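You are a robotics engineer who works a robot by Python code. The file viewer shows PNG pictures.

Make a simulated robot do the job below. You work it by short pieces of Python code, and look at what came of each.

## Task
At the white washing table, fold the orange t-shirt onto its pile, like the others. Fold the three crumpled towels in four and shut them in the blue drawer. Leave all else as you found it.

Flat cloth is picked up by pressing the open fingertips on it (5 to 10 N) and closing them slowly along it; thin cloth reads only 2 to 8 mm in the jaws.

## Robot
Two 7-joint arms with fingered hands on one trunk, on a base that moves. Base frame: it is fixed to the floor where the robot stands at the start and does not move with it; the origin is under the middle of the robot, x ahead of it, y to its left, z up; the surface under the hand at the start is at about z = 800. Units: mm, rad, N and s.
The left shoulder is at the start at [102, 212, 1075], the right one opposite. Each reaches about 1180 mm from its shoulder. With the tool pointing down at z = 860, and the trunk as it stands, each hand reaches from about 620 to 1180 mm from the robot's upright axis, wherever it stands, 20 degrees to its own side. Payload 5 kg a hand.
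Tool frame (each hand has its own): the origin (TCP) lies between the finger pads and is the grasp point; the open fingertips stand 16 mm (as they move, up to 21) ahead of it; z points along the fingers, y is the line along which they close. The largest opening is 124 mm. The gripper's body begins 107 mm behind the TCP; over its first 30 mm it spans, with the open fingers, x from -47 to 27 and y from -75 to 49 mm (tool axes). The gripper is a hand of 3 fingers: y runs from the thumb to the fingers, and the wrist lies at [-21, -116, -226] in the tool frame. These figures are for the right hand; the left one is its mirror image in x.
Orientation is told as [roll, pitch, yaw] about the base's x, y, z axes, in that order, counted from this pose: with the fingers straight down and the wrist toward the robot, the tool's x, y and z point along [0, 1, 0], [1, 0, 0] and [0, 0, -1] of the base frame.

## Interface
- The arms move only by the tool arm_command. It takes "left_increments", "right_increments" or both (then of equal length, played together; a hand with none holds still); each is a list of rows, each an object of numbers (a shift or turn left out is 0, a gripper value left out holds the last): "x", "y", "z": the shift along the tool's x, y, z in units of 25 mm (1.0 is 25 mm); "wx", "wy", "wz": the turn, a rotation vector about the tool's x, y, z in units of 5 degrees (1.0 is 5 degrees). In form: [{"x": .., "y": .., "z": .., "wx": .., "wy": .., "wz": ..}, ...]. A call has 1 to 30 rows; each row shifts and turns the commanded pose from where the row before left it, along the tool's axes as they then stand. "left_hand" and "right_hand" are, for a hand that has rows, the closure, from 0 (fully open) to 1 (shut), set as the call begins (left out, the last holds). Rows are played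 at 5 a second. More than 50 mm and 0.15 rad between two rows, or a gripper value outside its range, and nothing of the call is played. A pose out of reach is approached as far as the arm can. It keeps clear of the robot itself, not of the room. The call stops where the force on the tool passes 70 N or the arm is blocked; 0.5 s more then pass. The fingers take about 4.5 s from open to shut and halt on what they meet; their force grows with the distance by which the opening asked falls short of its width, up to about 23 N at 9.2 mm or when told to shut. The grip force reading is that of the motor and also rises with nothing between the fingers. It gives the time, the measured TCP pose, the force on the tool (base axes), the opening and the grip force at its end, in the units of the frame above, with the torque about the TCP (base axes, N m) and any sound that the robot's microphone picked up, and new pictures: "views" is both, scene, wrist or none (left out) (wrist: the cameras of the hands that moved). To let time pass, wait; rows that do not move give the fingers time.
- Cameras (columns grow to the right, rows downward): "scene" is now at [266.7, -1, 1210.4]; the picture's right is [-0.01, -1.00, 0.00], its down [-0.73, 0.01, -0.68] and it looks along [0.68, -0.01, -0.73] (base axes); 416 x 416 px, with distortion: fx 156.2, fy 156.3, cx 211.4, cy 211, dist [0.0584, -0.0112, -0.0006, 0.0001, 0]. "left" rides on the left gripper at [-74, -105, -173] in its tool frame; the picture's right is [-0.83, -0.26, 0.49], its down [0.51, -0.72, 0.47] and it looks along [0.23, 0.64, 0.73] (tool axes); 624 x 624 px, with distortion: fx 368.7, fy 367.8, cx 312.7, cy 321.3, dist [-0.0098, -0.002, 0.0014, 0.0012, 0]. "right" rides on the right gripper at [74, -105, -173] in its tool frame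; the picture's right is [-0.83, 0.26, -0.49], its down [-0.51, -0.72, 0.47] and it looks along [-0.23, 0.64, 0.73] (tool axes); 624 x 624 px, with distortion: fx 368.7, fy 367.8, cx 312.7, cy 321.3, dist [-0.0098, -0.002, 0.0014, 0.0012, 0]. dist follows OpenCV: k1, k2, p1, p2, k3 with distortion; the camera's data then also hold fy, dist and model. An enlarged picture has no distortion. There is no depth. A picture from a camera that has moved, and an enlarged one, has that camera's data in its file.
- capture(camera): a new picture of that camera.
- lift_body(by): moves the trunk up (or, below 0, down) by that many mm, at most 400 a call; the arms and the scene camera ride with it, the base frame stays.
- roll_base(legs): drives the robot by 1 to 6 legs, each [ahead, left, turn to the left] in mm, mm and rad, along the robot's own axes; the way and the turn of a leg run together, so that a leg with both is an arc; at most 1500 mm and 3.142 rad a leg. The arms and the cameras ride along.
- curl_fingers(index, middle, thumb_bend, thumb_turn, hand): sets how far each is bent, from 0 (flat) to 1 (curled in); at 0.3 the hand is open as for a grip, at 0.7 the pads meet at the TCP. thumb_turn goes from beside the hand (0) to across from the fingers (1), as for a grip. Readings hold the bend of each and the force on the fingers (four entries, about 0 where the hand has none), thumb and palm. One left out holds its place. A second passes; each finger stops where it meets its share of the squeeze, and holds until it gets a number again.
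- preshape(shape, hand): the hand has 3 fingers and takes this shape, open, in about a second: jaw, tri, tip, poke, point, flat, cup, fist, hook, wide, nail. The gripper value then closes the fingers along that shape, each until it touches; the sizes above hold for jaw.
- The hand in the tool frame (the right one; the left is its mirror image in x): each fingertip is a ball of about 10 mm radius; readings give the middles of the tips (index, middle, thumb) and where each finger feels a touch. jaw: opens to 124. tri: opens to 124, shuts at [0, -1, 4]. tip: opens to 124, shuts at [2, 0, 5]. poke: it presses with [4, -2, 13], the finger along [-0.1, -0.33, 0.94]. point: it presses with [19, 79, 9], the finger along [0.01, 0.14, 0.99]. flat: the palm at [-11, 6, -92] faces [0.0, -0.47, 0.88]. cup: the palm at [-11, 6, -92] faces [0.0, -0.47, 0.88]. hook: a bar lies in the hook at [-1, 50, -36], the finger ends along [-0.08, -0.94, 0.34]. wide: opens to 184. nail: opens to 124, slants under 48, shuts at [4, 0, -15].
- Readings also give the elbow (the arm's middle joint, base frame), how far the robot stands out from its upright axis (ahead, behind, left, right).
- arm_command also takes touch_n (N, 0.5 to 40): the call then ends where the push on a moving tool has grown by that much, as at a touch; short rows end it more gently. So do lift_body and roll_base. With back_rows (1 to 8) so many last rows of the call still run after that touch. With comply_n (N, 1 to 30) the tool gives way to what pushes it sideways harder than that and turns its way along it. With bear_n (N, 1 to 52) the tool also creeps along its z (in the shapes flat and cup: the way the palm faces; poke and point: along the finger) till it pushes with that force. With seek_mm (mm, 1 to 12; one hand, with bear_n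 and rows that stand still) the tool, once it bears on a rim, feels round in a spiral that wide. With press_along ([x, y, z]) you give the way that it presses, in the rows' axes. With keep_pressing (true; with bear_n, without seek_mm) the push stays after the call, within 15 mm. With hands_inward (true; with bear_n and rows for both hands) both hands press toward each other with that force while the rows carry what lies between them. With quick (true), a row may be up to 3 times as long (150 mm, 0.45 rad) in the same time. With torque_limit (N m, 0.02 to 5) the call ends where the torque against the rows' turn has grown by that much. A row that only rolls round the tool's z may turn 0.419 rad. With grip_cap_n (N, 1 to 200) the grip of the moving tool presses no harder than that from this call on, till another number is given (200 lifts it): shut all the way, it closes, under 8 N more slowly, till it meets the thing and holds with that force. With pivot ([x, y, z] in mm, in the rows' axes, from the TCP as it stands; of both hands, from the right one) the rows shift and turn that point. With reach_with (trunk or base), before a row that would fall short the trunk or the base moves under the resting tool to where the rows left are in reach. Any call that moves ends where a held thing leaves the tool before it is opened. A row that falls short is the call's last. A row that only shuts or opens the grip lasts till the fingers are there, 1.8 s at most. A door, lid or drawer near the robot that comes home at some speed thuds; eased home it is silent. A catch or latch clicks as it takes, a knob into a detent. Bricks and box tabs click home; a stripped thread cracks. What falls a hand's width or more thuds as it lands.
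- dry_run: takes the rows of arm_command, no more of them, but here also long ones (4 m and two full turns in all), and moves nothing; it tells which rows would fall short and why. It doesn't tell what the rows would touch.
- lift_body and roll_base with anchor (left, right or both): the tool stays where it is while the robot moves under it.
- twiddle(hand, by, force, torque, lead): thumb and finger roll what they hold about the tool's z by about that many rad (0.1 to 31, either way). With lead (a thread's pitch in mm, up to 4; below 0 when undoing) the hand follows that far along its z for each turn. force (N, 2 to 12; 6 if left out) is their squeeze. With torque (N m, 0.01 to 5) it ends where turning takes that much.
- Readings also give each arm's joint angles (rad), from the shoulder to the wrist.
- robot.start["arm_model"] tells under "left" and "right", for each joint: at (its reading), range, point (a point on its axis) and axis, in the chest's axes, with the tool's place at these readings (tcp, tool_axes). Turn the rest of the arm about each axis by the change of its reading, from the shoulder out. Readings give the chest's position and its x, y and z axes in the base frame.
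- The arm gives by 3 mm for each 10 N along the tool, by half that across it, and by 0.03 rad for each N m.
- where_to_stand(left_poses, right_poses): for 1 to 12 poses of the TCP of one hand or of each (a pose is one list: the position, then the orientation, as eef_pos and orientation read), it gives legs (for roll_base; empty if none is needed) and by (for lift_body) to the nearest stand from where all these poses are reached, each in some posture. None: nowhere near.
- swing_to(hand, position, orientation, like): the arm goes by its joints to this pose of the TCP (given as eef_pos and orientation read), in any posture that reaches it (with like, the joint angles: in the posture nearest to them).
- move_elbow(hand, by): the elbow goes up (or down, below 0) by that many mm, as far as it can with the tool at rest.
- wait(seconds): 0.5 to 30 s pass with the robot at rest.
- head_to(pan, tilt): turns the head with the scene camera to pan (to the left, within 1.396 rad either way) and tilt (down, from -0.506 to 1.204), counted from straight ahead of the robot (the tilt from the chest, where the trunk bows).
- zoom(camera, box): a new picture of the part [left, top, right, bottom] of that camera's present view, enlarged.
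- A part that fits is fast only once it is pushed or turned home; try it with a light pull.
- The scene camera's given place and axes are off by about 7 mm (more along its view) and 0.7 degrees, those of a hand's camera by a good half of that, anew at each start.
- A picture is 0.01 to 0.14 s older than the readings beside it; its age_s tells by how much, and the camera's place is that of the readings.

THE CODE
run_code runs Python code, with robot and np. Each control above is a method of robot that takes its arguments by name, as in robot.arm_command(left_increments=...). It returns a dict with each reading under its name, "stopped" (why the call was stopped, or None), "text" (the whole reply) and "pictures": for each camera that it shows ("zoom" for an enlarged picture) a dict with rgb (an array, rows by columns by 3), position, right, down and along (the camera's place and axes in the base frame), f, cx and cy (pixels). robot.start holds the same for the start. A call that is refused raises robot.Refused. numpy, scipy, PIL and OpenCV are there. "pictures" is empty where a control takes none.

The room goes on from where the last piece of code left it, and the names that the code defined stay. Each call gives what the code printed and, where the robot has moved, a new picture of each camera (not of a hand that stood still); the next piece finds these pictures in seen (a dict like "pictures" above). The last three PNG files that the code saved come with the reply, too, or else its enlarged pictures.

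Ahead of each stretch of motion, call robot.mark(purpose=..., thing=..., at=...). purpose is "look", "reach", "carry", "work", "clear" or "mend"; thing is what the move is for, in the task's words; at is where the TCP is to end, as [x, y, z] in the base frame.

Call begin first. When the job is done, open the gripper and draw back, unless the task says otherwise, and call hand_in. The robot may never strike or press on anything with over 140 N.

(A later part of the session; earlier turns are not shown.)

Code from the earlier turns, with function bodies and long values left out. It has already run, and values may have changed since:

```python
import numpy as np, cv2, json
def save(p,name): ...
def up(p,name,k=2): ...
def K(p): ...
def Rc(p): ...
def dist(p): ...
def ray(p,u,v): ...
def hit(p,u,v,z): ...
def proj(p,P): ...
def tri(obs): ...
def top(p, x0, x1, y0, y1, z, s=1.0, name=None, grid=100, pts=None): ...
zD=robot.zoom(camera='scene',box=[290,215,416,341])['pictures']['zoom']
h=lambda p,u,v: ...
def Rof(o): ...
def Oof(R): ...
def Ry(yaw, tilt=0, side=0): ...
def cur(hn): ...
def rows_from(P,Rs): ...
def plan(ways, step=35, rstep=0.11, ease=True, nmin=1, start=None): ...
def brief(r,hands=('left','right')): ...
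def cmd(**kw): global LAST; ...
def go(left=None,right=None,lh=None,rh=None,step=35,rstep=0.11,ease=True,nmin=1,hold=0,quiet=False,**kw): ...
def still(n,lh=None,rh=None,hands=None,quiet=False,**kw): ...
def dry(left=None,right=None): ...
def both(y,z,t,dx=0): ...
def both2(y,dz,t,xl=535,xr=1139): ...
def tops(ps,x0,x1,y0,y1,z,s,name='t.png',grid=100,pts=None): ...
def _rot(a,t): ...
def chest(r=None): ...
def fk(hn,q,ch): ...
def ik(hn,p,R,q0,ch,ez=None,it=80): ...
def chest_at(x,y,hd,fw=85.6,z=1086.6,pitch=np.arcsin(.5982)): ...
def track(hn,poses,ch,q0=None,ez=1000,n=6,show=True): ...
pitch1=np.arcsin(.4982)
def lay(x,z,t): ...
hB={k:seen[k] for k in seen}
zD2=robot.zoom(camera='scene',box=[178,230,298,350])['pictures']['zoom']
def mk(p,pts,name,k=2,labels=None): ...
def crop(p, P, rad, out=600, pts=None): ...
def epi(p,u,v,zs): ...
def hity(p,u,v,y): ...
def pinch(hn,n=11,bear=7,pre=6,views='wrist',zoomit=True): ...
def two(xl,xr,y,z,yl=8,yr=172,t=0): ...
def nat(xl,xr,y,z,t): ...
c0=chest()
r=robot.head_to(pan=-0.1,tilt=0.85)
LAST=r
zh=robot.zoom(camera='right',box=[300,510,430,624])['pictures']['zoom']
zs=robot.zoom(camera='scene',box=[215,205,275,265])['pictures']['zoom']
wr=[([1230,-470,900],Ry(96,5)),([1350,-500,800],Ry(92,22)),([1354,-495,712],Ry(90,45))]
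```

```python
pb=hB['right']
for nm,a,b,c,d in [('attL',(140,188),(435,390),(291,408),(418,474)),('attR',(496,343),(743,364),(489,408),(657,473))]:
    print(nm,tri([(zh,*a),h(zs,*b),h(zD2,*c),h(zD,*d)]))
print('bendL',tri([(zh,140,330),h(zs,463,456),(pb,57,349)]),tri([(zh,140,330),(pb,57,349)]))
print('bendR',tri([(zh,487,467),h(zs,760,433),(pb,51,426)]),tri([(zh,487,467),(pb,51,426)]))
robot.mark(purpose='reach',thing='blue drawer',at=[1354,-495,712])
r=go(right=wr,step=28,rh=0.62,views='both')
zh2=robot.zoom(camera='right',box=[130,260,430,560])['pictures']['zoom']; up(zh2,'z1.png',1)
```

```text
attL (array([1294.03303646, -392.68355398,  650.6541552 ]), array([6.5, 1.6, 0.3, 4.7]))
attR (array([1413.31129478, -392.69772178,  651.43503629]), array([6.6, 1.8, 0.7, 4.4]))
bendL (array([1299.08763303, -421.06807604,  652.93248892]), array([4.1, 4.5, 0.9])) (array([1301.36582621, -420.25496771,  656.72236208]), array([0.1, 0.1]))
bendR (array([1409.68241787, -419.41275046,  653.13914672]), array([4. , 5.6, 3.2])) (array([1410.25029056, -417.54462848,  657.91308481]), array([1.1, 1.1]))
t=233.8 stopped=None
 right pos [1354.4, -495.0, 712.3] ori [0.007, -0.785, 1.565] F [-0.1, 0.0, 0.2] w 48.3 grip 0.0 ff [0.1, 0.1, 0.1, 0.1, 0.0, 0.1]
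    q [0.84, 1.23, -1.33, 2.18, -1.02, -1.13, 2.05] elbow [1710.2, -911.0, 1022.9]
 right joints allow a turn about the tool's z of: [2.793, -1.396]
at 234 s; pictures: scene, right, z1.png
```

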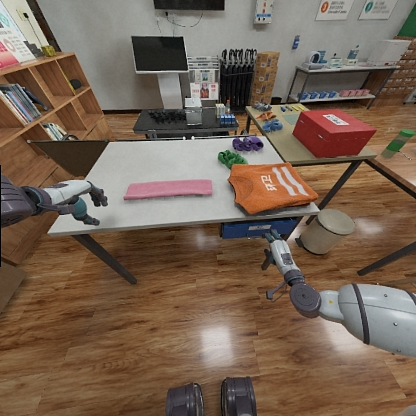

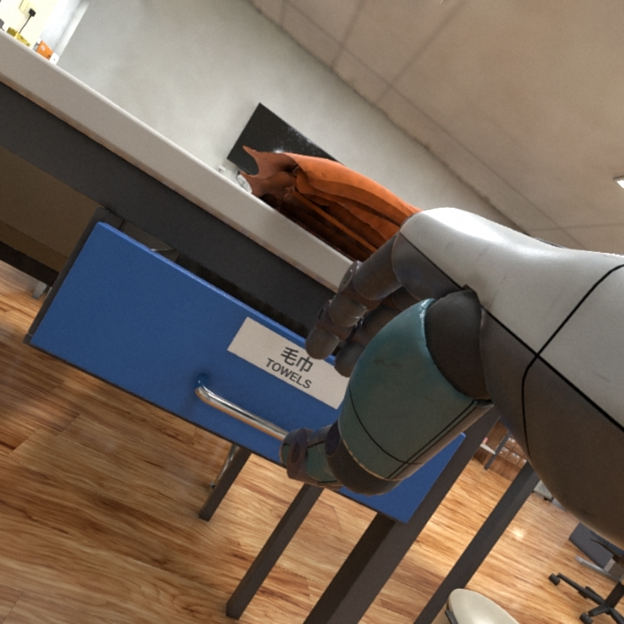

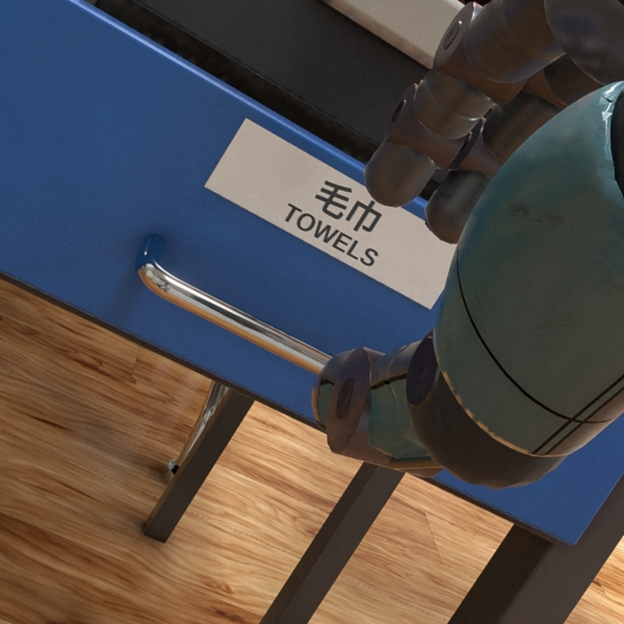

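```python
print('attL',tri([(zh,140,188),(zh2,154,242)]))
print('lab',tri([(zh,223,173),(zh2,204,186)]),tri([(zh,300,143),(zh2,247,118)]))
def xline(obs):
    # line along x seen in several views -> (y,z)
    A=[];b=[]
    for p,u,v in obs:
        o,d=ray(p,u,v); n=np.array([-d[2],d[1]]); n/=np.linalg.norm(n); A.append(n); b.append(n@o[1:])
    return np.linalg.lstsq(np.array(A),np.array(b),rcond=None)[0]
print('bar',xline([(zh,200,366),(zh,430,452),(zh2,200,300),(zh2,300,352)]))
pr=r['pictures']['right']
print([hity(pr,u,v,-391).round() for u,v in [(100,222),(29,343),(465,434),(407,522)]])
```

```text
attL (array([1298.97138564, -388.21220475,  653.8286976 ]), array([0.9, 0.9]))
lab (array([1304.28209177, -389.28218634,  683.94947673]), array([0.9, 0.9])) (array([1304.49283983, -389.53604168,  716.14159233]), array([1.2, 1.2]))
bar [-420.50755574  654.12278793]
[array([1177., -391.,  723.]), array([1175., -391.,  616.]), array([1540., -391.,  724.]), array([1541., -391.,  620.])]
at 234 s; pictures: none, as the robot has not moved
```

```python
RH=Ry(90,60)
r=go(right=[([1357,-452,672],RH)],rh=0.78,step=14,nmin=7,quiet=True)
r=go(right=[([1357,-417,652],RH)],step=10,ease=False,touch_n=6)
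robot.mark(purpose='work',thing='blue drawer',at=[1357,-720,652])
r=still(6,rh=1,views='wrist'); print(r['right_fingertips'])
```

```text
t=237.6 stopped=None
 right pos [1356.8, -419.5, 653.6] ori [0.005, -1.044, 1.562] F [0.4, -5.1, 1.4] w 27.5 grip 0.0 ff [3.3, 1.5, 0.0, 0.0, 0.1, 0.1]
    q [0.86, 1.02, -1.33, 1.8, -1.34, -1.19, 2.3] elbow [1659.0, -879.0, 938.9]
 right joints allow a turn about the tool's z of: [3.84, -1.571]
t=240.1 stopped=None
 right pos [1357.0, -416.8, 649.4] ori [0.005, -1.044, 1.562] F [-0.2, -2.4, -7.1] w 2.3 grip 23.0 ff [8.2, 3.0, 0.0, 0.1, 21.3, 0.0]
    q [0.87, 1.01, -1.35, 1.79, -1.34, -1.2, 2.3] elbow [1656.9, -875.1, 939.1]
 right joints allow a turn about the tool's z of: [3.84, -1.571]
[[8.0, 3.8, 1.1], [-14.7, 2.9, 3.2], [0.4, -10.5, 2.9]]
at 240 s; pictures: scene, right
```

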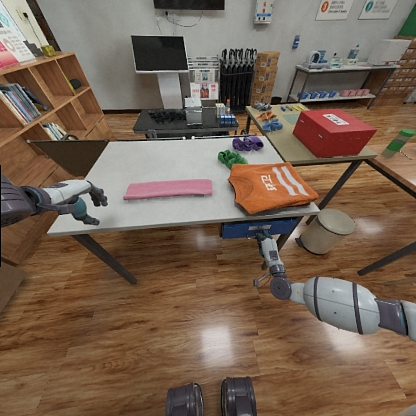

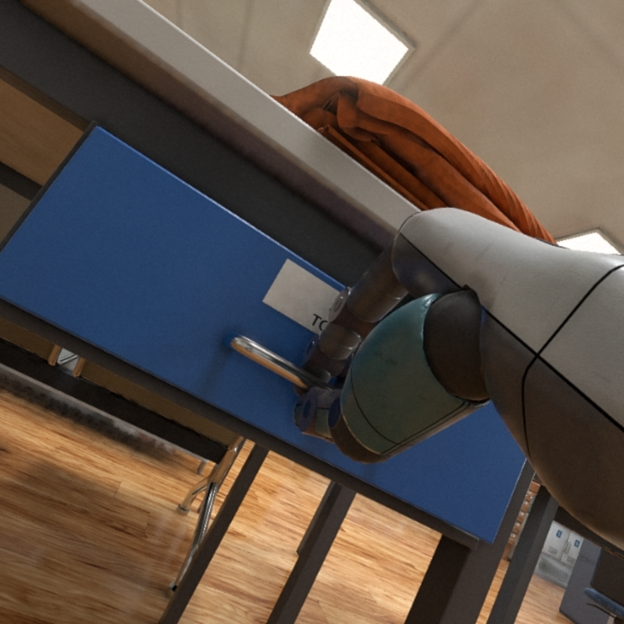

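```python
p,R=cur('right')
r=go(right=[(p+[0,-45,-1],R)],step=9,ease=False,touch_n=30,views='wrist'); print(r['right_fingertips'])
```

```text
t=242.4 stopped=None
 right pos [1357.2, -455.0, 649.1] ori [0.007, -1.047, 1.561] F [1.2, 11.5, -5.6] w 1.7 grip 22.9 ff [11.2, 4.6, 0.1, 0.0, 19.1, 0.0]
    q [0.81, 1.04, -1.35, 1.84, -1.38, -1.25, 2.3] elbow [1665.2, -892.9, 943.9]
 right joints allow a turn about the tool's z of: [3.84, -1.571]
[[8.4, 4.4, 3.1], [-14.7, 4.2, 3.2], [0.5, -10.6, 2.5]]
at 242 s; pictures: scene, right
```

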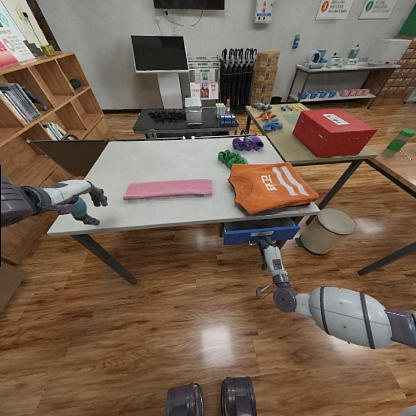

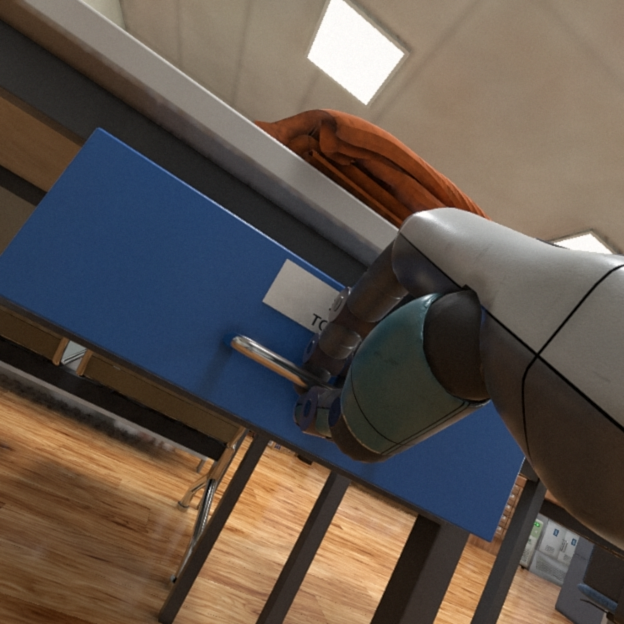

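```python
p,R=cur('right')
r=go(right=[([p[0],-730,p[2]-1],R)],step=12,ease=False,touch_n=12,views='both'); print(r['right_fingertips'])
z=robot.zoom(camera='scene',box=[200,190,350,340])['pictures']['zoom']; up(z,'z1.png')
```

```text
t=252.9 stopped=stopped in row 21 (right hand): the force on the tool changed by as much as was asked; the commanded pose now lies on the row's line, as far along as the tool got
 right pos [1357.7, -688.5, 648.4] ori [0.005, -1.053, 1.561] F [2.8, 3.3, -6.3] w 0.6 grip 23.1 ff [9.6, 3.4, 0.0, 0.0, 19.9, 0.0]
    q [0.52, 1.14, -1.49, 2.01, -1.63, -1.58, 2.28] elbow [1691.0, -977.1, 971.0]
 right joints allow a turn about the tool's z of: [1.222, -1.92] | stopped in row 21 (right hand): the force on the tool changed by as much as was asked; the commanded pose now lies on the row's line, as far along as the tool got
[[8.4, 4.4, 3.1], [-15.6, 3.4, 3.2], [-0.5, -9.1, 2.1]]
at 253 s; pictures: scene, right, z1.png
```

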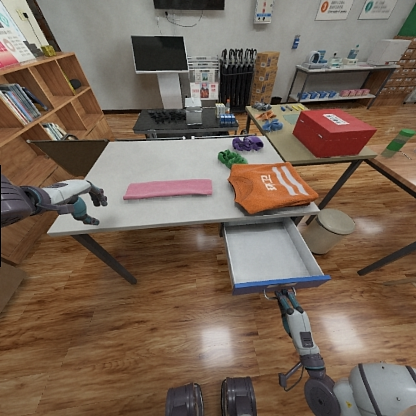

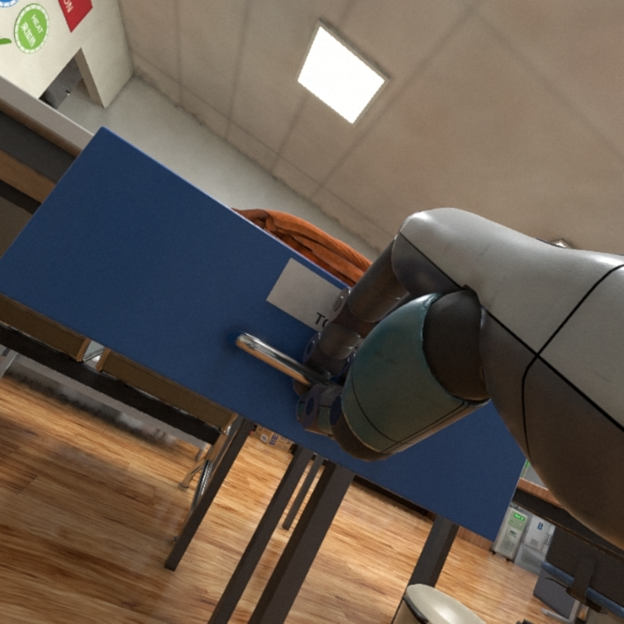

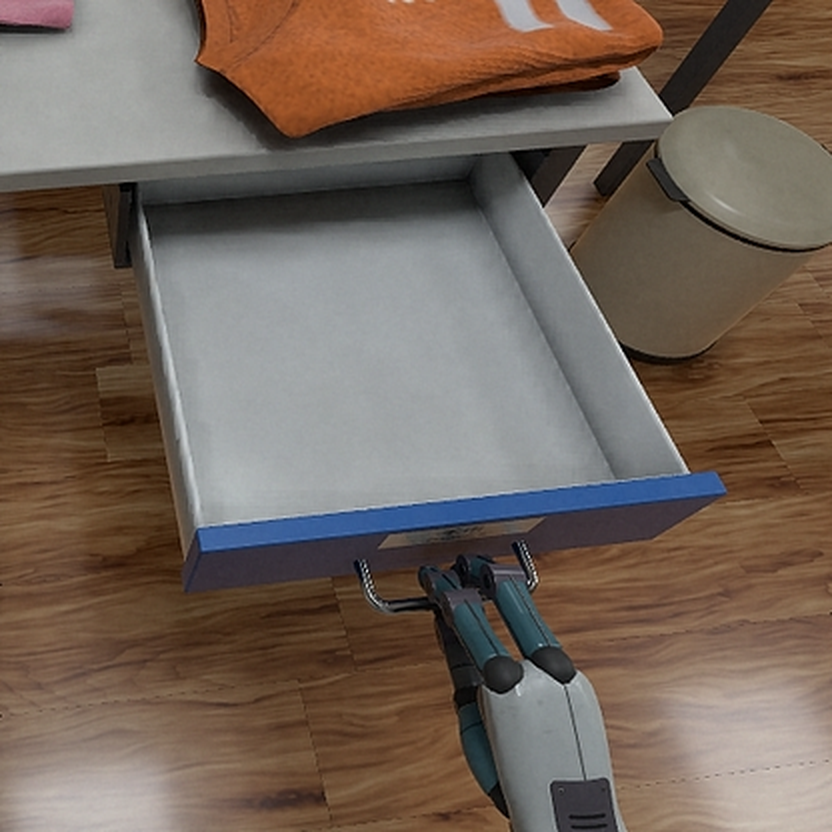

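```python
robot.mark(purpose='clear',thing='blue drawer',at=[1357,-735,676])
p,R=cur('right')
r=go(right=[(p+[0,-2,2],R)],rh=0.72,nmin=6,ease=False,quiet=True)
wr=[([1357,-735,678],Ry(90,58)),([1385,-710,790],Ry(105,32)),([1340,-560,900],Ry(140,8))]
wr2=[([1080,-300,950],Ry(168,0)),([930,-182,890],Ry(180,0))]
dry(right=wr+wr2+[([918,-179,820],Ry(180,0))])
```

```text
right hand would fall short: row 2, 3, 4 (row 2: joint 4 at its end (1 is at the shoulder); short by 8.0 mm and 0.035 rad; another posture of the arm reaches the last pose; with reach_with the robot looks for a place from which the rows are in reach)
right fingertips at the last pose, as now bent (base frame): [[891.0, -185.0, 811.0], [892.0, -161.0, 811.0], [948.0, -177.0, 813.0]]
at 256 s; pictures: scene, right
```

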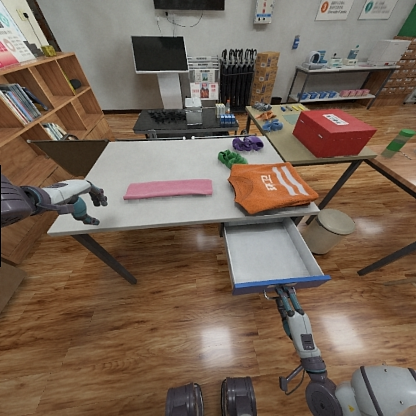

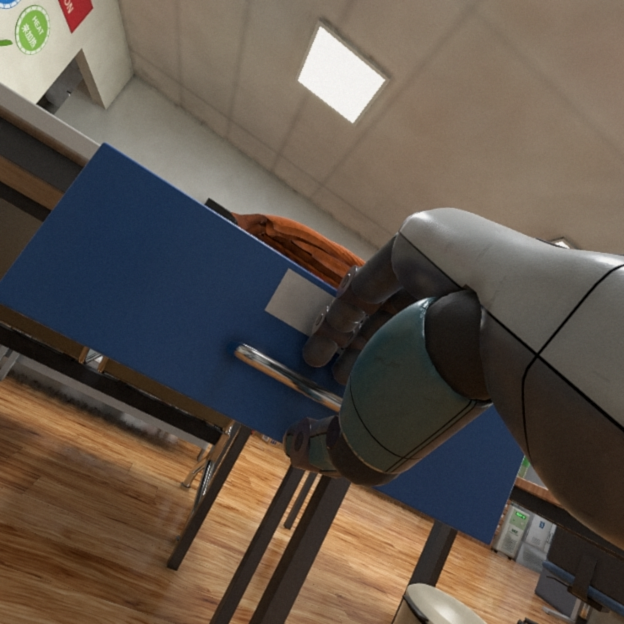

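```python
wr=[([1357,-733,676],Ry(90,58)),([1415,-715,775],Ry(112,38)),([1400,-560,880],Ry(145,12))]
wr2=[([1150,-350,960],Ry(168,2)),([935,-185,895],Ry(180,0))]
dry(right=wr+wr2+[([918,-179,820],Ry(180,0))])
r=go(right=wr,step=28,views='wrist'); pDr=r['pictures']['right']
robot.mark(purpose='reach',thing='pink towel',at=[918,-179,825])
r=go(right=wr2,step=32,rh=0.55,views='both')
zd=robot.zoom(camera='scene',box=[205,195,345,335])['pictures']['zoom']; up(zd,'z1.png')
up(pDr,'z2.png',1)
tops([r['pictures']['right'],r['pictures']['scene']],650,1200,-300,0,812,1.4,grid=50)
```

```text
right hand would fall short: row 3, 4, 5, 6 (row 3: joint 2, 7 at its end (1 is at the shoulder); short by 39.0 mm and 0.157 rad; another posture of the arm reaches the last pose; with reach_with the robot looks for a place from which the rows are in reach)
right fingertips at the last pose, as now bent (base frame): [[891.0, -185.0, 811.0], [892.0, -161.0, 811.0], [948.0, -177.0, 813.0]]
t=261.0 stopped=None
 right pos [1406.3, -603.3, 861.2] ori [-0.035, -0.295, 2.424] F [0.3, -0.1, 0.4] w 34.4 grip 0.1 ff [0.0, 0.0, 0.0, 0.0, 0.1, 0.0]
    q [-0.15, 2.56, -0.59, 2.36, -1.57, -0.93, 3.0] elbow [1551.0, -713.9, 1487.0]
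 right hand out of reach, approached as far as the arm can: row 14 (row 14: joint 2, 7 at its end (1 is at the shoulder); short by 12.0 mm and 0.035 rad) | right joints allow a turn about the tool's z of: [0.524, -0.524]
t=261.9 stopped=None
 right pos [1393.4, -590.4, 868.9] ori [-0.044, -0.279, 2.445] F [0.2, 0.3, 0.1] w 54.0 grip 0.2 ff [0.0, 0.0, 0.1, 0.1, 0.0, 0.0]
    q [-0.12, 2.56, -0.54, 2.37, -1.55, -0.86, 3.01] elbow [1549.0, -722.0, 1496.0]
 right hand out of reach, approached as far as the arm can: row 2 (row 2: joint 2, 7 at its end (1 is at the shoulder); short by 18.0 mm and 0.035 rad) | right joints allow a turn about the tool's z of: [0.524, -0.175]
at 262 s; pictures: scene, right, z1.png, z2.png, t.png
```

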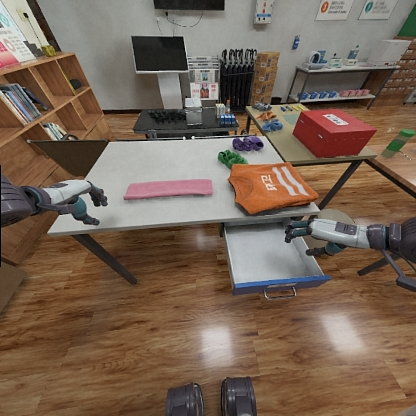

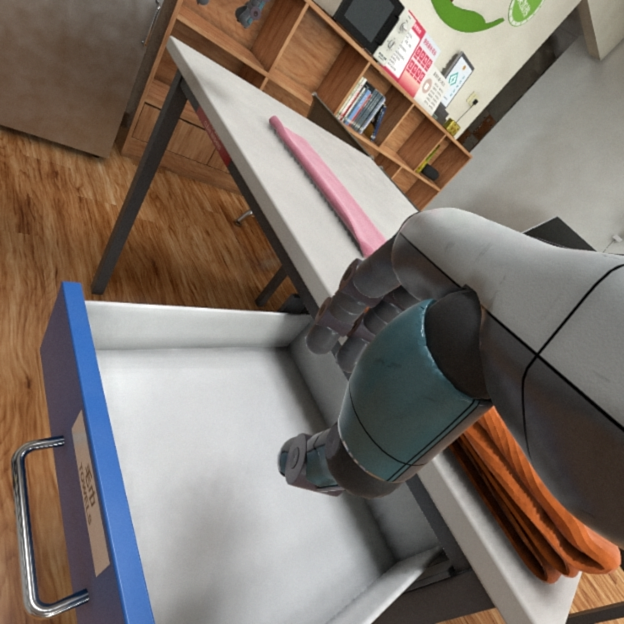

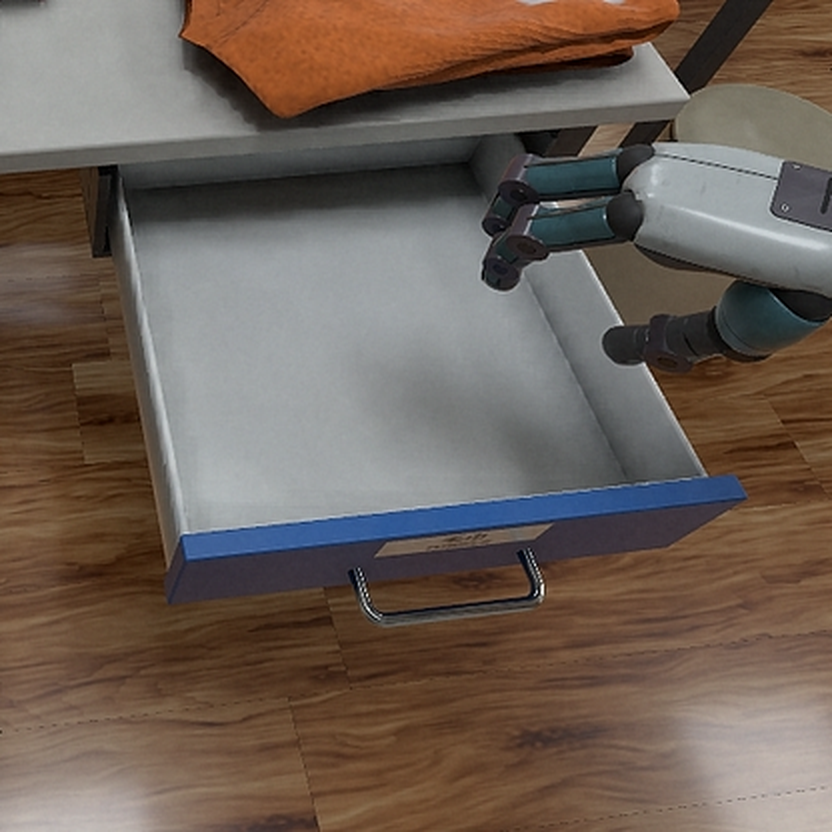

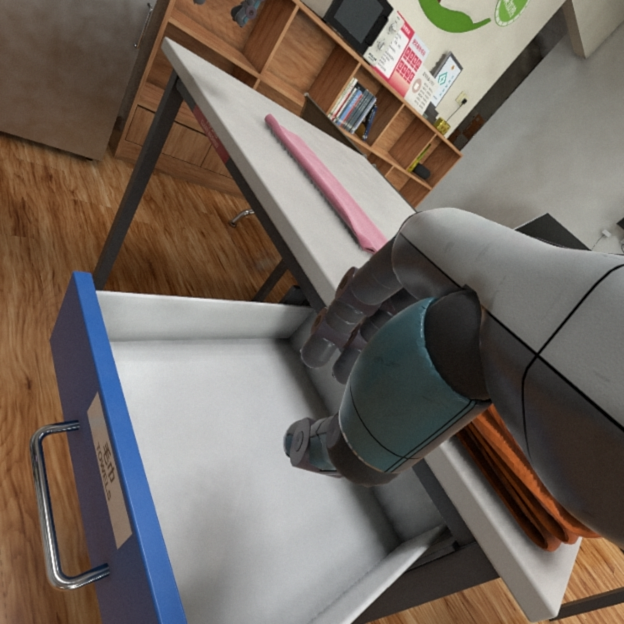

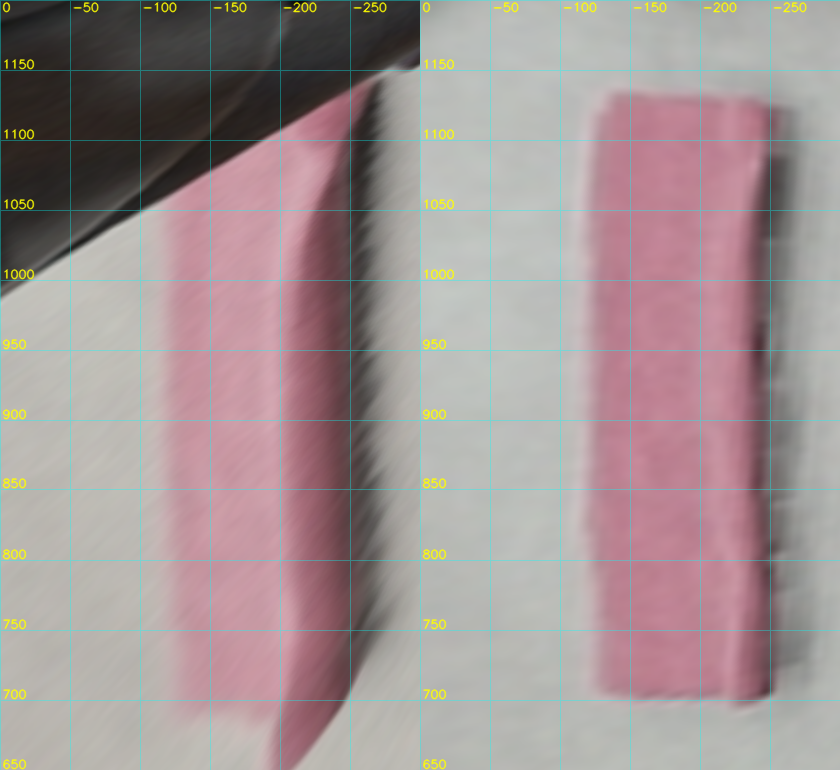

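```python
ch=chest(); p,R=cur('right'); q=np.array(LAST['right_joint angles'])
for ez in (1450,1400,1300,1200,1100,1000,950):
    q,err,pts=ik('right',p,R,q,ch,ez,it=200); print(ez,q.round(2),round(err),pts[3].round())
print('other branch')
q=np.array([.5,1.1,-.4,2.3,1.5,-1.1,-.3])
for ez in (950,1100,1200,1300,1400,1480):
    q,err,pts=ik('right',p,R,q,ch,ez,it=200); print(ez,q.round(2),round(err),pts[3].round())
q0=np.array(LAST['right_joint angles'])
for tgt,Rt,ez in [([1380,-560,1000],Ry(160,5),1100),([1250,-450,1020],Ry(165,0),1120)]:
    qT,err,pts=ik('right',tgt,Rt,[.8,1.1,-.6,2.2,1.5,-1.1,-.4],ch,ez,it=200); print('target',qT.round(2),err)
    for s in np.linspace(0,1,9):
        pp,RR,pts,_=fk('right',q0+(qT-q0)*s,ch); print('  ',pp.round(),RR[:,2].round(2),pts[5].round(),pts[3].round())
```

```text
1450 [ 0.13  2.2  -0.48  2.37 -1.65 -0.41  2.97] 24 [1668. -847. 1438.]
1400 [ 0.13  2.22 -0.51  2.38 -1.64 -0.45  2.97] 11 [1662. -844. 1446.]
1300 [ 0.13  2.23 -0.52  2.38 -1.64 -0.45  2.97] 8 [1660. -845. 1449.]
1200 [ 0.22  2.14 -0.54  2.38 -1.67 -0.34  2.97] 11 [1684. -878. 1426.]
1100 [ 0.3   2.07 -0.57  2.39 -1.69 -0.25  2.97] 13 [1700. -904. 1404.]
1000 [ 0.39  2.01 -0.61  2.39 -1.71 -0.18  2.97] 15 [1712. -925. 1383.]
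950 [ 0.43  1.99 -0.63  2.39 -1.72 -0.15  2.97] 17 [1717. -935. 1374.]
other branch
950 [-0.05  0.91  0.53  2.37  1.5  -1.02 -0.58] 0 [ 1659. -1105.   950.]
1100 [-0.48  1.21  0.72  2.37  1.62 -0.63 -0.58] 0 [ 1727. -1089.  1100.]
1200 [-1.12  1.34  1.22  2.37  1.75 -0.4  -0.63] 0 [ 1745. -1056.  1196.]
1300 [-1.12  1.34  1.22  2.37  1.75 -0.4  -0.63] 0 [ 1745. -1056.  1196.]
1400 [-1.12  1.34  1.22  2.37  1.75 -0.4  -0.63] 0 [ 1745. -1056.  1196.]
1480 [-1.12  1.34  1.22  2.37  1.75 -0.4  -0.63] 0 [ 1745. -1056.  1196.]
target [ 0.46  1.34  0.23  2.25  1.9  -1.22 -0.6 ] 7.443874135017772e-05
   [1393. -590.  869.] [-0.18  0.21 -0.96] [1534. -693. 1054.] [1549. -722. 1496.]
   [1429. -490.  902.] [-0.01  0.54 -0.84] [1520. -675. 1050.] [1603. -766. 1476.]
   [1493. -432.  933.] [ 0.28  0.63 -0.72] [1507. -654. 1055.] [1649. -810. 1444.]
   [1555. -420.  944.] [ 0.52  0.51 -0.69] [1495. -633. 1069.] [1688. -851. 1403.]
   [1589. -441.  934.] [ 0.63  0.28 -0.73] [1487. -613. 1091.] [1717. -887. 1352.]
   [1578. -475.  917.] [ 0.59  0.06 -0.81] [1484. -598. 1119.] [1738. -916. 1295.]
   [1528. -509.  913.] [ 0.45 -0.07 -0.89] [1488. -587. 1151.] [1748. -937. 1232.]
   [1454. -535.  938.] [ 0.23 -0.07 -0.97] [1498. -583. 1184.] [1748. -948. 1166.]
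   [1380. -560. 1000.] [-0.08  0.03 -1.  ] [1514. -586. 1215.] [1739. -950. 1100.]
target [ 1.67  1.09 -0.96  2.07  1.75 -1.26 -0.4 ] 4.453773956723411e-05
   [1393. -590.  869.] [-0.18  0.21 -0.96] [1534. -693. 1054.] [1549. -722. 1496.]
   [1497. -488.  934.] [ 0.07  0.59 -0.81] [1564. -692. 1072.] [1617. -818. 1493.]
   [1613. -453.  980.] [ 0.4   0.64 -0.65] [1582. -686. 1077.] [1673. -901. 1453.]
   [1695. -461.  976.] [ 0.62  0.46 -0.64] [1585. -669. 1075.] [1714. -957. 1385.]
   [1709. -475.  932.] [ 0.63  0.21 -0.75] [1574. -637. 1075.] [1740. -978. 1303.]
   [1648. -470.  887.] [ 0.49  0.02 -0.87] [1545. -592. 1085.] [1750. -961. 1221.]
   [1530. -450.  880.] [ 0.32 -0.07 -0.95] [1501. -541. 1116.] [1743. -909. 1156.]
   [1388. -435.  927.] [ 0.17 -0.07 -0.98] [1441. -492. 1169.] [1720. -833. 1120.]
   [1250. -450. 1020.] [ 0. -0. -1.] [1367. -459. 1246.] [1682. -745. 1120.]
at 262 s; pictures: none, as the robot has not moved
```

```python
def boxd(P,lo,hi): return np.linalg.norm(np.maximum(0,np.maximum(np.array(lo)-P,P-np.array(hi))),axis=-1)
tipsT=np.array([[9,40,15],[-16,40,15],[0,-40,15],[0,55,-80],[0,-80,-107],[74,-105,-173]])
for tgt,Rt,ez in [([1380,-560,1000],Ry(160,5),1100),([1400,-600,1050],Ry(165,10),1100),([1380,-580,1080],Ry(170,10),1100),([1330,-560,1060],Ry(175,10),1080)]:
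    qT,err,pts=ik('right',tgt,Rt,[.8,1.1,-.6,2.2,1.5,-1.1,-.4],ch,ez,it=200)
    dm=1e9
    for s in np.linspace(0,1,25):
        pp,RR,pts,_=fk('right',q0+(qT-q0)*s,ch); dm=min(dm,boxd(pp+tipsT@RR.T,[1215,-405,750],[1610,0,875]).min())
    print(tgt,qT.round(2),round(err),round(dm))
_go=go
def go(left=None,right=None,check=True,**kw):
    if check:
        ways={k:v for k,v in (('left',left),('right',right)) if v is not None}
        pl=plan(ways,max(kw.get('step',35),25),kw.get('rstep',0.11),False,1); a={}
        for hn,(P,Rs) in pl.items():
            idx=np.unique(np.linspace(0,len(P)-1,min(len(P),30)).round().astype(int)); a[hn+'_increments']=rows_from(P[idx],Rs[idx])
        t=robot.dry_run(**a)['text']
        if 'every row is in reach' not in t: raise RuntimeError(t)
    r=_go(left=left,right=right,**kw)
    if 'out of reach' in r['text'] or 'leant' in r['text']: print('!!!',[l for l in r['text'].split('\n') if 'out of reach' in l or 'leant' in l])
    return r
```

```text
[1380, -560, 1000] [ 0.46  1.34  0.23  2.25  1.9  -1.22 -0.6 ] 0 36
[1400, -600, 1050] [ 0.13  1.32  0.67  2.26  2.1  -1.31 -0.73] 0 33
[1380, -580, 1080] [ 0.61  1.33  0.26  2.2   2.13 -1.38 -0.71] 0 59
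[1330, -560, 1060] [ 0.99  1.25 -0.16  2.2   2.07 -1.37 -0.7 ] 0 63
at 262 s; pictures: none, as the robot has not moved
```

```python
robot.mark(purpose='mend',thing='right arm posture',at=[1330,-560,1060])
try:
    r=robot.swing_to(hand='right',position=[1330,-560,1060],orientation=[float(v) for v in Oof(Ry(175,10))],like=[float(v) for v in qT]); LAST=r; brief(r,['right'])
except robot.Refused as e: print('refused',e)
```

```text
t=268.2 stopped=None
 right pos [1330.0, -560.2, 1060.0] ori [0.003, -0.175, 3.056] F [0.3, 0.1, 0.2] w 54.4 grip 0.0 ff [0.0, 0.0, 0.0, 0.0, 0.0, 0.0]
    q [0.99, 1.24, -0.15, 2.2, 2.06, -1.39, -0.69] elbow [1721.0, -875.0, 1073.8]
at 268 s; pictures: scene, right
```

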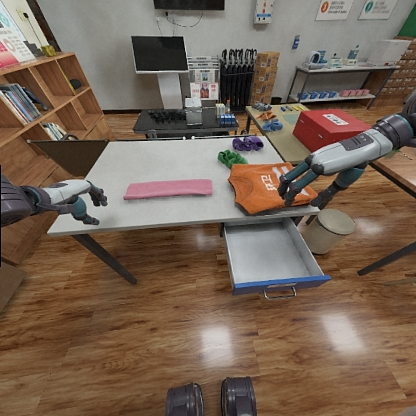

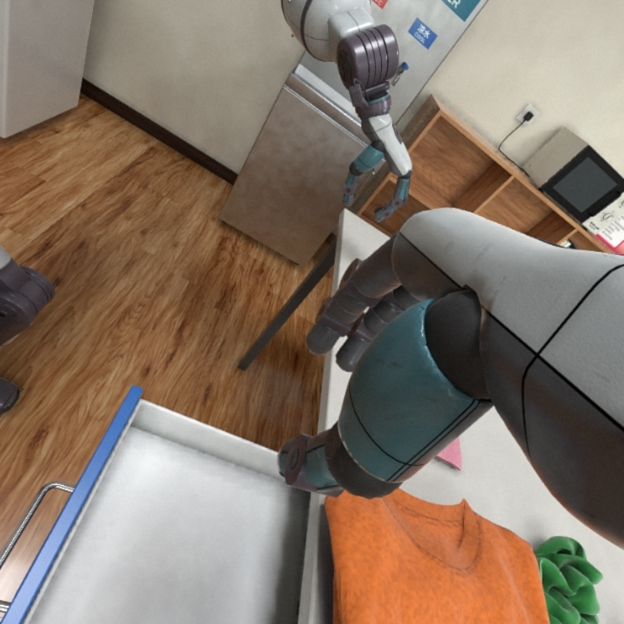

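```python
pc=seen['right']
print('floor BL',tri([h(zd,131,191),(pDr,289,339)]))
print('floor BR',tri([h(zd,470,160),(pDr,388,553)]))
print('rim FL',tri([h(zd,185,534),(pDr,96,291),(pc,142,399)]))
print('panel top FL inner',tri([h(zd,181,535),(pDr,91,272),(pc,143,388)]))
print('panel top R',hit(zd,737/2,477/2,723),' rim FR',hit(zd,706/2,477/2,712))
print('floor FL',hit(pc,131,428,626),hit(pc,131,428,635))
robot.mark(purpose='reach',thing='pink towel',at=[918,-179,825])
r=go(right=[([1130,-340,990],Ry(178,4)),([935,-185,900],Ry(180,0))],step=32,rh=0.54,views='both')
tops([r['pictures']['right'],r['pictures']['scene']],650,1200,-300,0,812,1.4,grid=50)
```

```text
floor BL (array([1195.41486487, -336.39629295,  642.67465829]), array([0.8, 0.8]))
floor BR (array([1533.95071517, -308.86149414,  599.53637208]), array([7.8, 7.8]))
rim FL (array([1176.62701232, -644.10884691,  703.81663535]), array([2.6, 4.9, 3.3]))
panel top FL inner (array([1170.59282397, -650.54309434,  722.52320468]), array([1.8, 3.3, 2.4]))
panel top R [1533.09776388 -652.82139532  723.        ]  rim FR [1521.18057902 -647.7391351   712.        ]
floor FL [1181.28116466 -640.30215829  626.        ] [1185.51376994 -640.36501933  635.        ]
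t=272.7 stopped=None
 right pos [935.9, -183.8, 900.7] ori [-0.002, -0.002, 3.138] F [-0.1, -0.3, 0.1] w 55.4 grip 0.1 ff [0.0, 0.0, 0.1, 0.0, 0.1, 0.0]
    q [1.7, 0.1, -0.88, 0.96, 1.37, -1.41, -0.91] elbow [1288.1, -528.0, 1041.1]
 right joints allow a turn about the tool's z of: [3.316, -0.524]
at 273 s; pictures: scene, right, t.png
```

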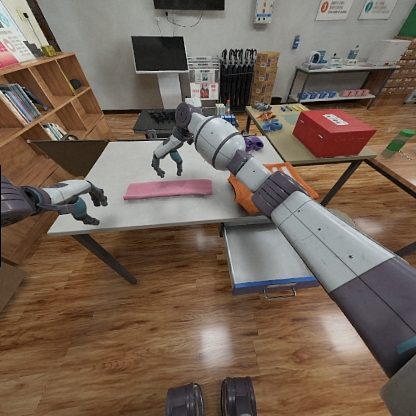

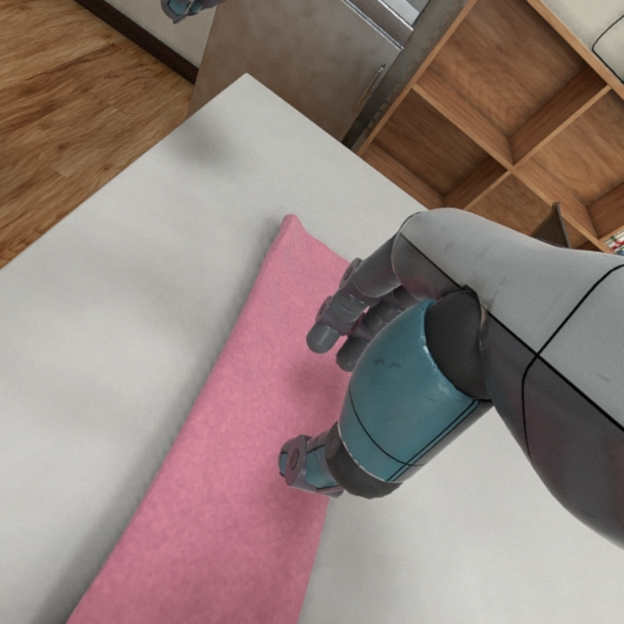

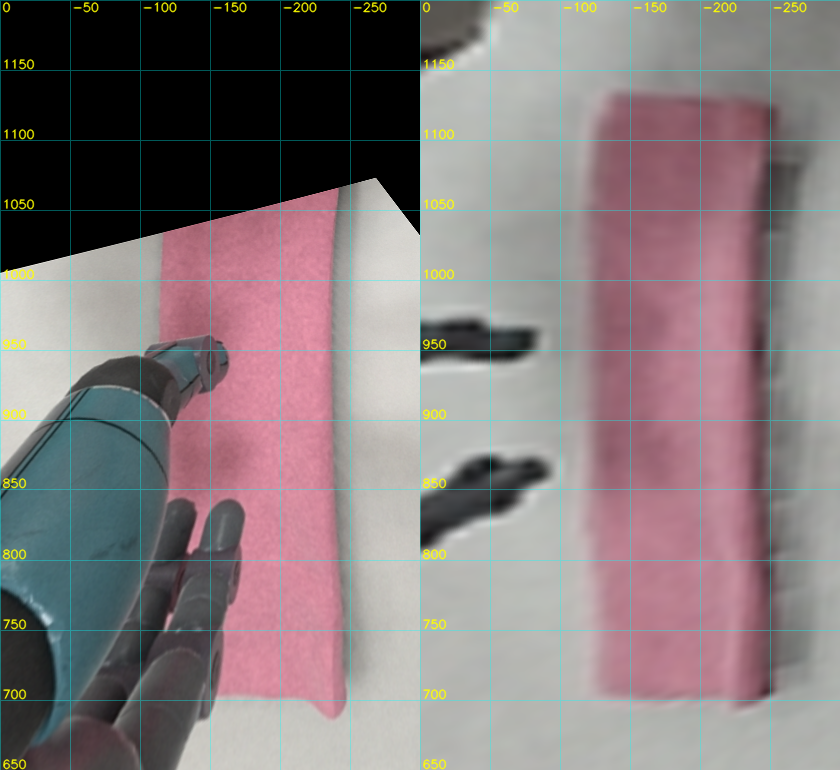

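```python
robot.mark(purpose='work',thing='pink towel',at=[919,-181,820])
r=go(right=[([921,-181,860],Ry(180)),([919,-181,830],Ry(180))],step=22,quiet=True)
r=pinch('right',bear=8,pre=7)
robot.mark(purpose='carry',thing='pink towel',at=[930,-200,1040])
r=go(right=[([919,-181,860],Ry(180)),([922,-186,950],Ry(180)),([935,-200,1040],Ry(180))],step=20,views='both')
z=robot.zoom(camera='scene',box=[110,90,240,220])['pictures']['zoom']; up(z,'z1.png')
zl=robot.zoom(camera='left',box=[312,0,624,312])['pictures']['zoom']; up(zl,'z2.png',1)
```

```text
t=276.2 stopped=None
 right pos [919.0, -180.6, 817.4] ori [-0.002, -0.002, -3.14] F [0.6, 0.1, 6.6] w 56.7 grip 0.1 ff [0.0, 0.0, 0.0, 0.1, 0.0, 0.0]
    q [1.65, 0.04, -0.92, 0.84, 1.36, -1.32, -1.01] elbow [1264.1, -537.0, 1016.0]
 right joints allow a turn about the tool's z of: [2.967, -0.349]
t=281.7 stopped=None
 right pos [918.9, -181.8, 818.3] ori [0.0, 0.002, -3.14] F [0.7, -2.7, 9.0] w 0.0 grip 22.4 ff [0.1, 0.1, 0.1, 0.0, 0.0, 0.0]
    q [1.65, 0.04, -0.92, 0.84, 1.36, -1.32, -1.0] elbow [1263.0, -537.0, 1016.9]
 right joints allow a turn about the tool's z of: [2.967, -0.349]
t=285.0 stopped=None
 right pos [935.3, -199.0, 1035.2] ori [0.0, 0.0, -3.14] F [-0.3, -0.2, -0.5] w 0.0 grip 22.9 ff [0.0, 0.0, 0.0, 0.1, 0.0, 0.0]
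    q [1.83, 0.1, -0.84, 1.04, 1.42, -1.54, -0.78] elbow [1293.0, -511.9, 1099.9]
 right joints allow a turn about the tool's z of: [3.316, -0.698]
at 286 s; pictures: scene, right, p_right.png, z1.png, z2.png
```

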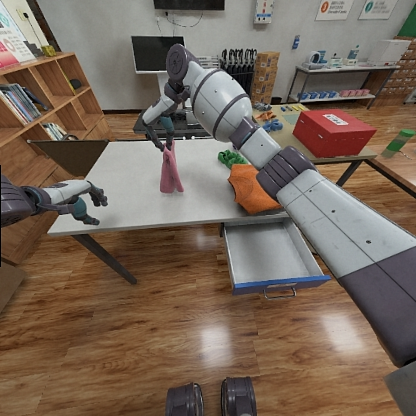

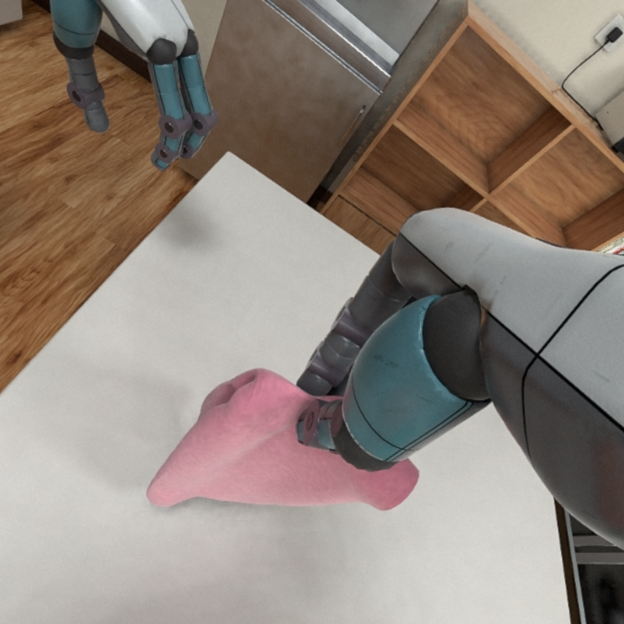

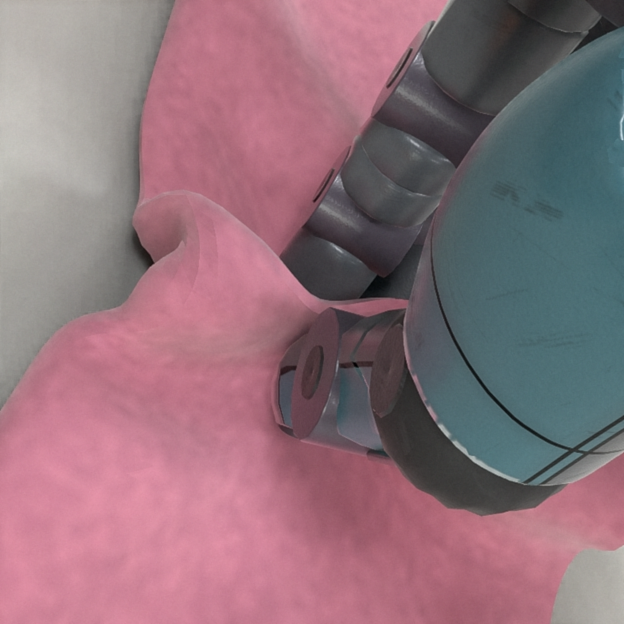

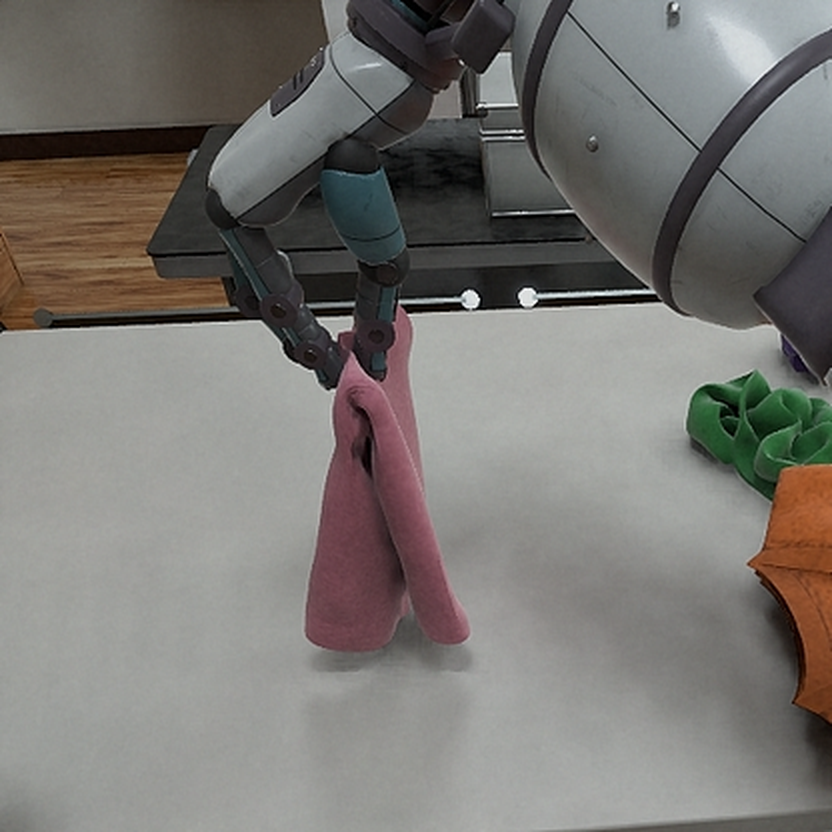

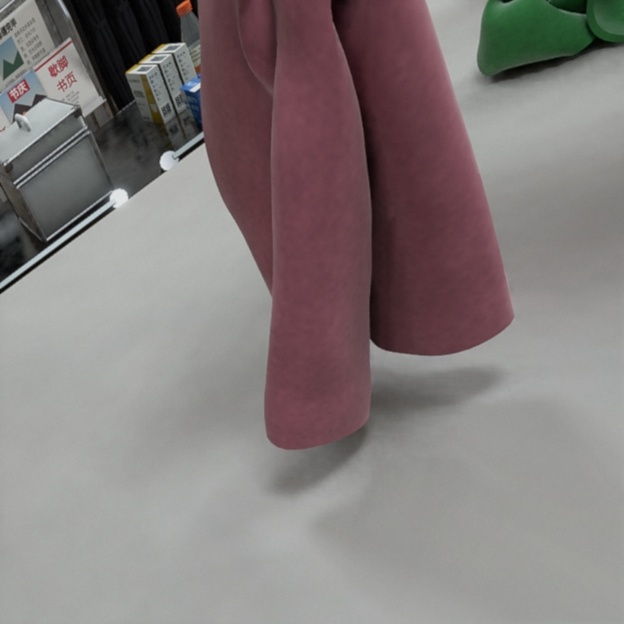

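```python
pr=r['pictures']['right']
for u,v in [(150,497),(200,497),(385,508),(418,470)]: print(hit(pr,u,v,835).round())
print(tri([h(z,465,637),(zl,513,320)]),tri([h(z,307,635),(zl,268,435)]))
zr=robot.zoom(camera='right',box=[130,300,450,620])['pictures']['zoom']; up(zr,'z1.png',1)
zs=robot.zoom(camera='scene',box=[143,138,203,198])['pictures']['zoom']; up(zs,'z2.png')
zl2=robot.zoom(camera='left',box=[380,0,600,220])['pictures']['zoom']; up(robot.capture(camera='left')['pictures']['left'],'z3.png',1)
```

```text
[ 984. -239.  835.]
[ 969. -198.  835.]
[902.   6. 835.]
[838.  50. 835.]
(array([ 990.08996456, -258.93034897,  849.61883303]), array([1.2, 1.2])) (array([ 875.23859581, -244.40311182,  853.61694126]), array([2.7, 2.7]))
at 288 s; pictures: z1.png, z2.png, z3.png
```

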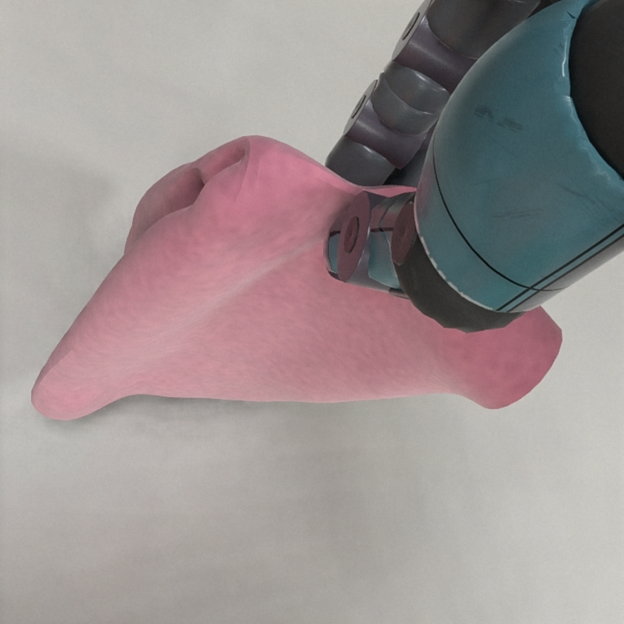

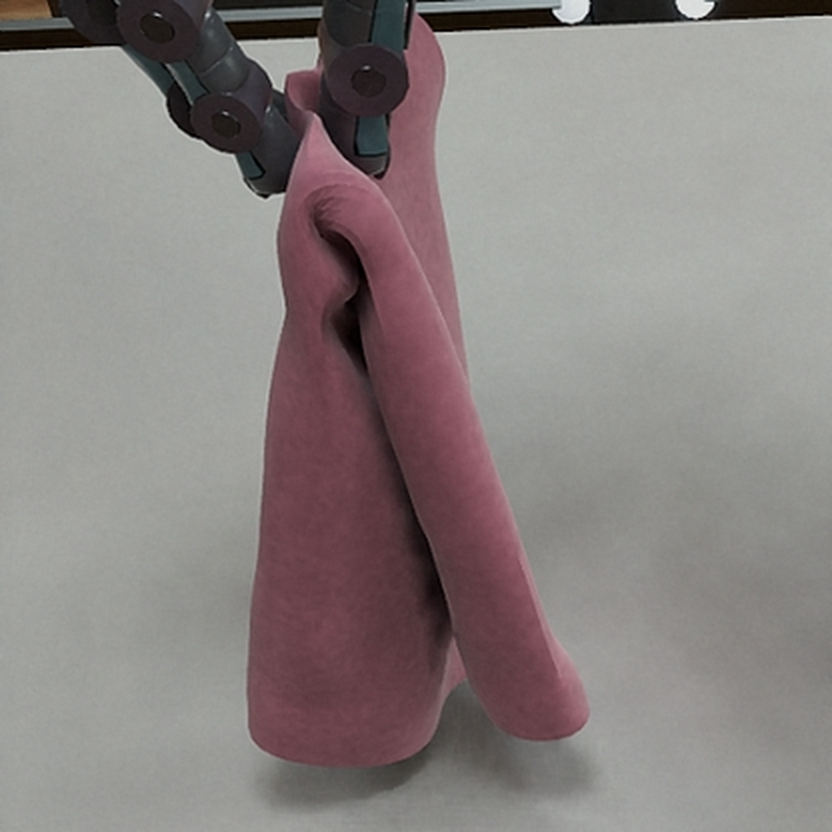

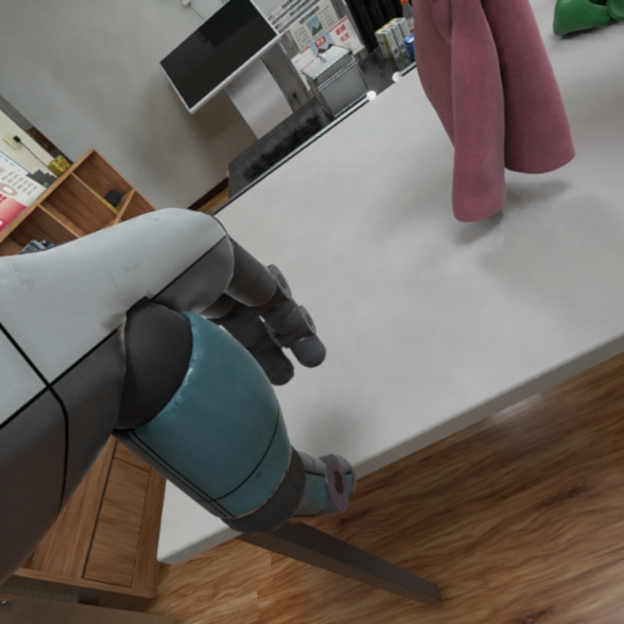

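```python
robot.mark(purpose='carry',thing='pink towel',at=[1420,-530,668])
yd=-532
wr=[([985,-400,1040],Ry(180,0)),([1050,yd+10,1000],Ry(180,3)),([1130,yd,900],Ry(180,10))]
r=go(right=wr,step=26,quiet=True)
wr=[([1235,yd,812],Ry(180,18)),([1310,yd,752],Ry(180,21))]
r=go(right=wr,step=18,views='both')
z=robot.zoom(camera='scene',box=[195,195,335,335])['pictures']['zoom']; up(z,'z1.png')
```

```text
t=296.1 stopped=None
 right pos [1309.3, -531.9, 751.6] ori [0.003, -0.365, 3.14] F [0.4, 0.1, 0.0] w 0.0 grip 22.8 ff [0.0, 0.0, 0.1, 0.0, 0.0, 0.0]
    q [0.62, 1.01, -0.34, 1.91, 1.93, -1.18, -1.31] elbow [1669.0, -919.1, 941.0]
 right joints allow a turn about the tool's z of: [3.491, -2.269]
at 297 s; pictures: scene, right, z1.png
```

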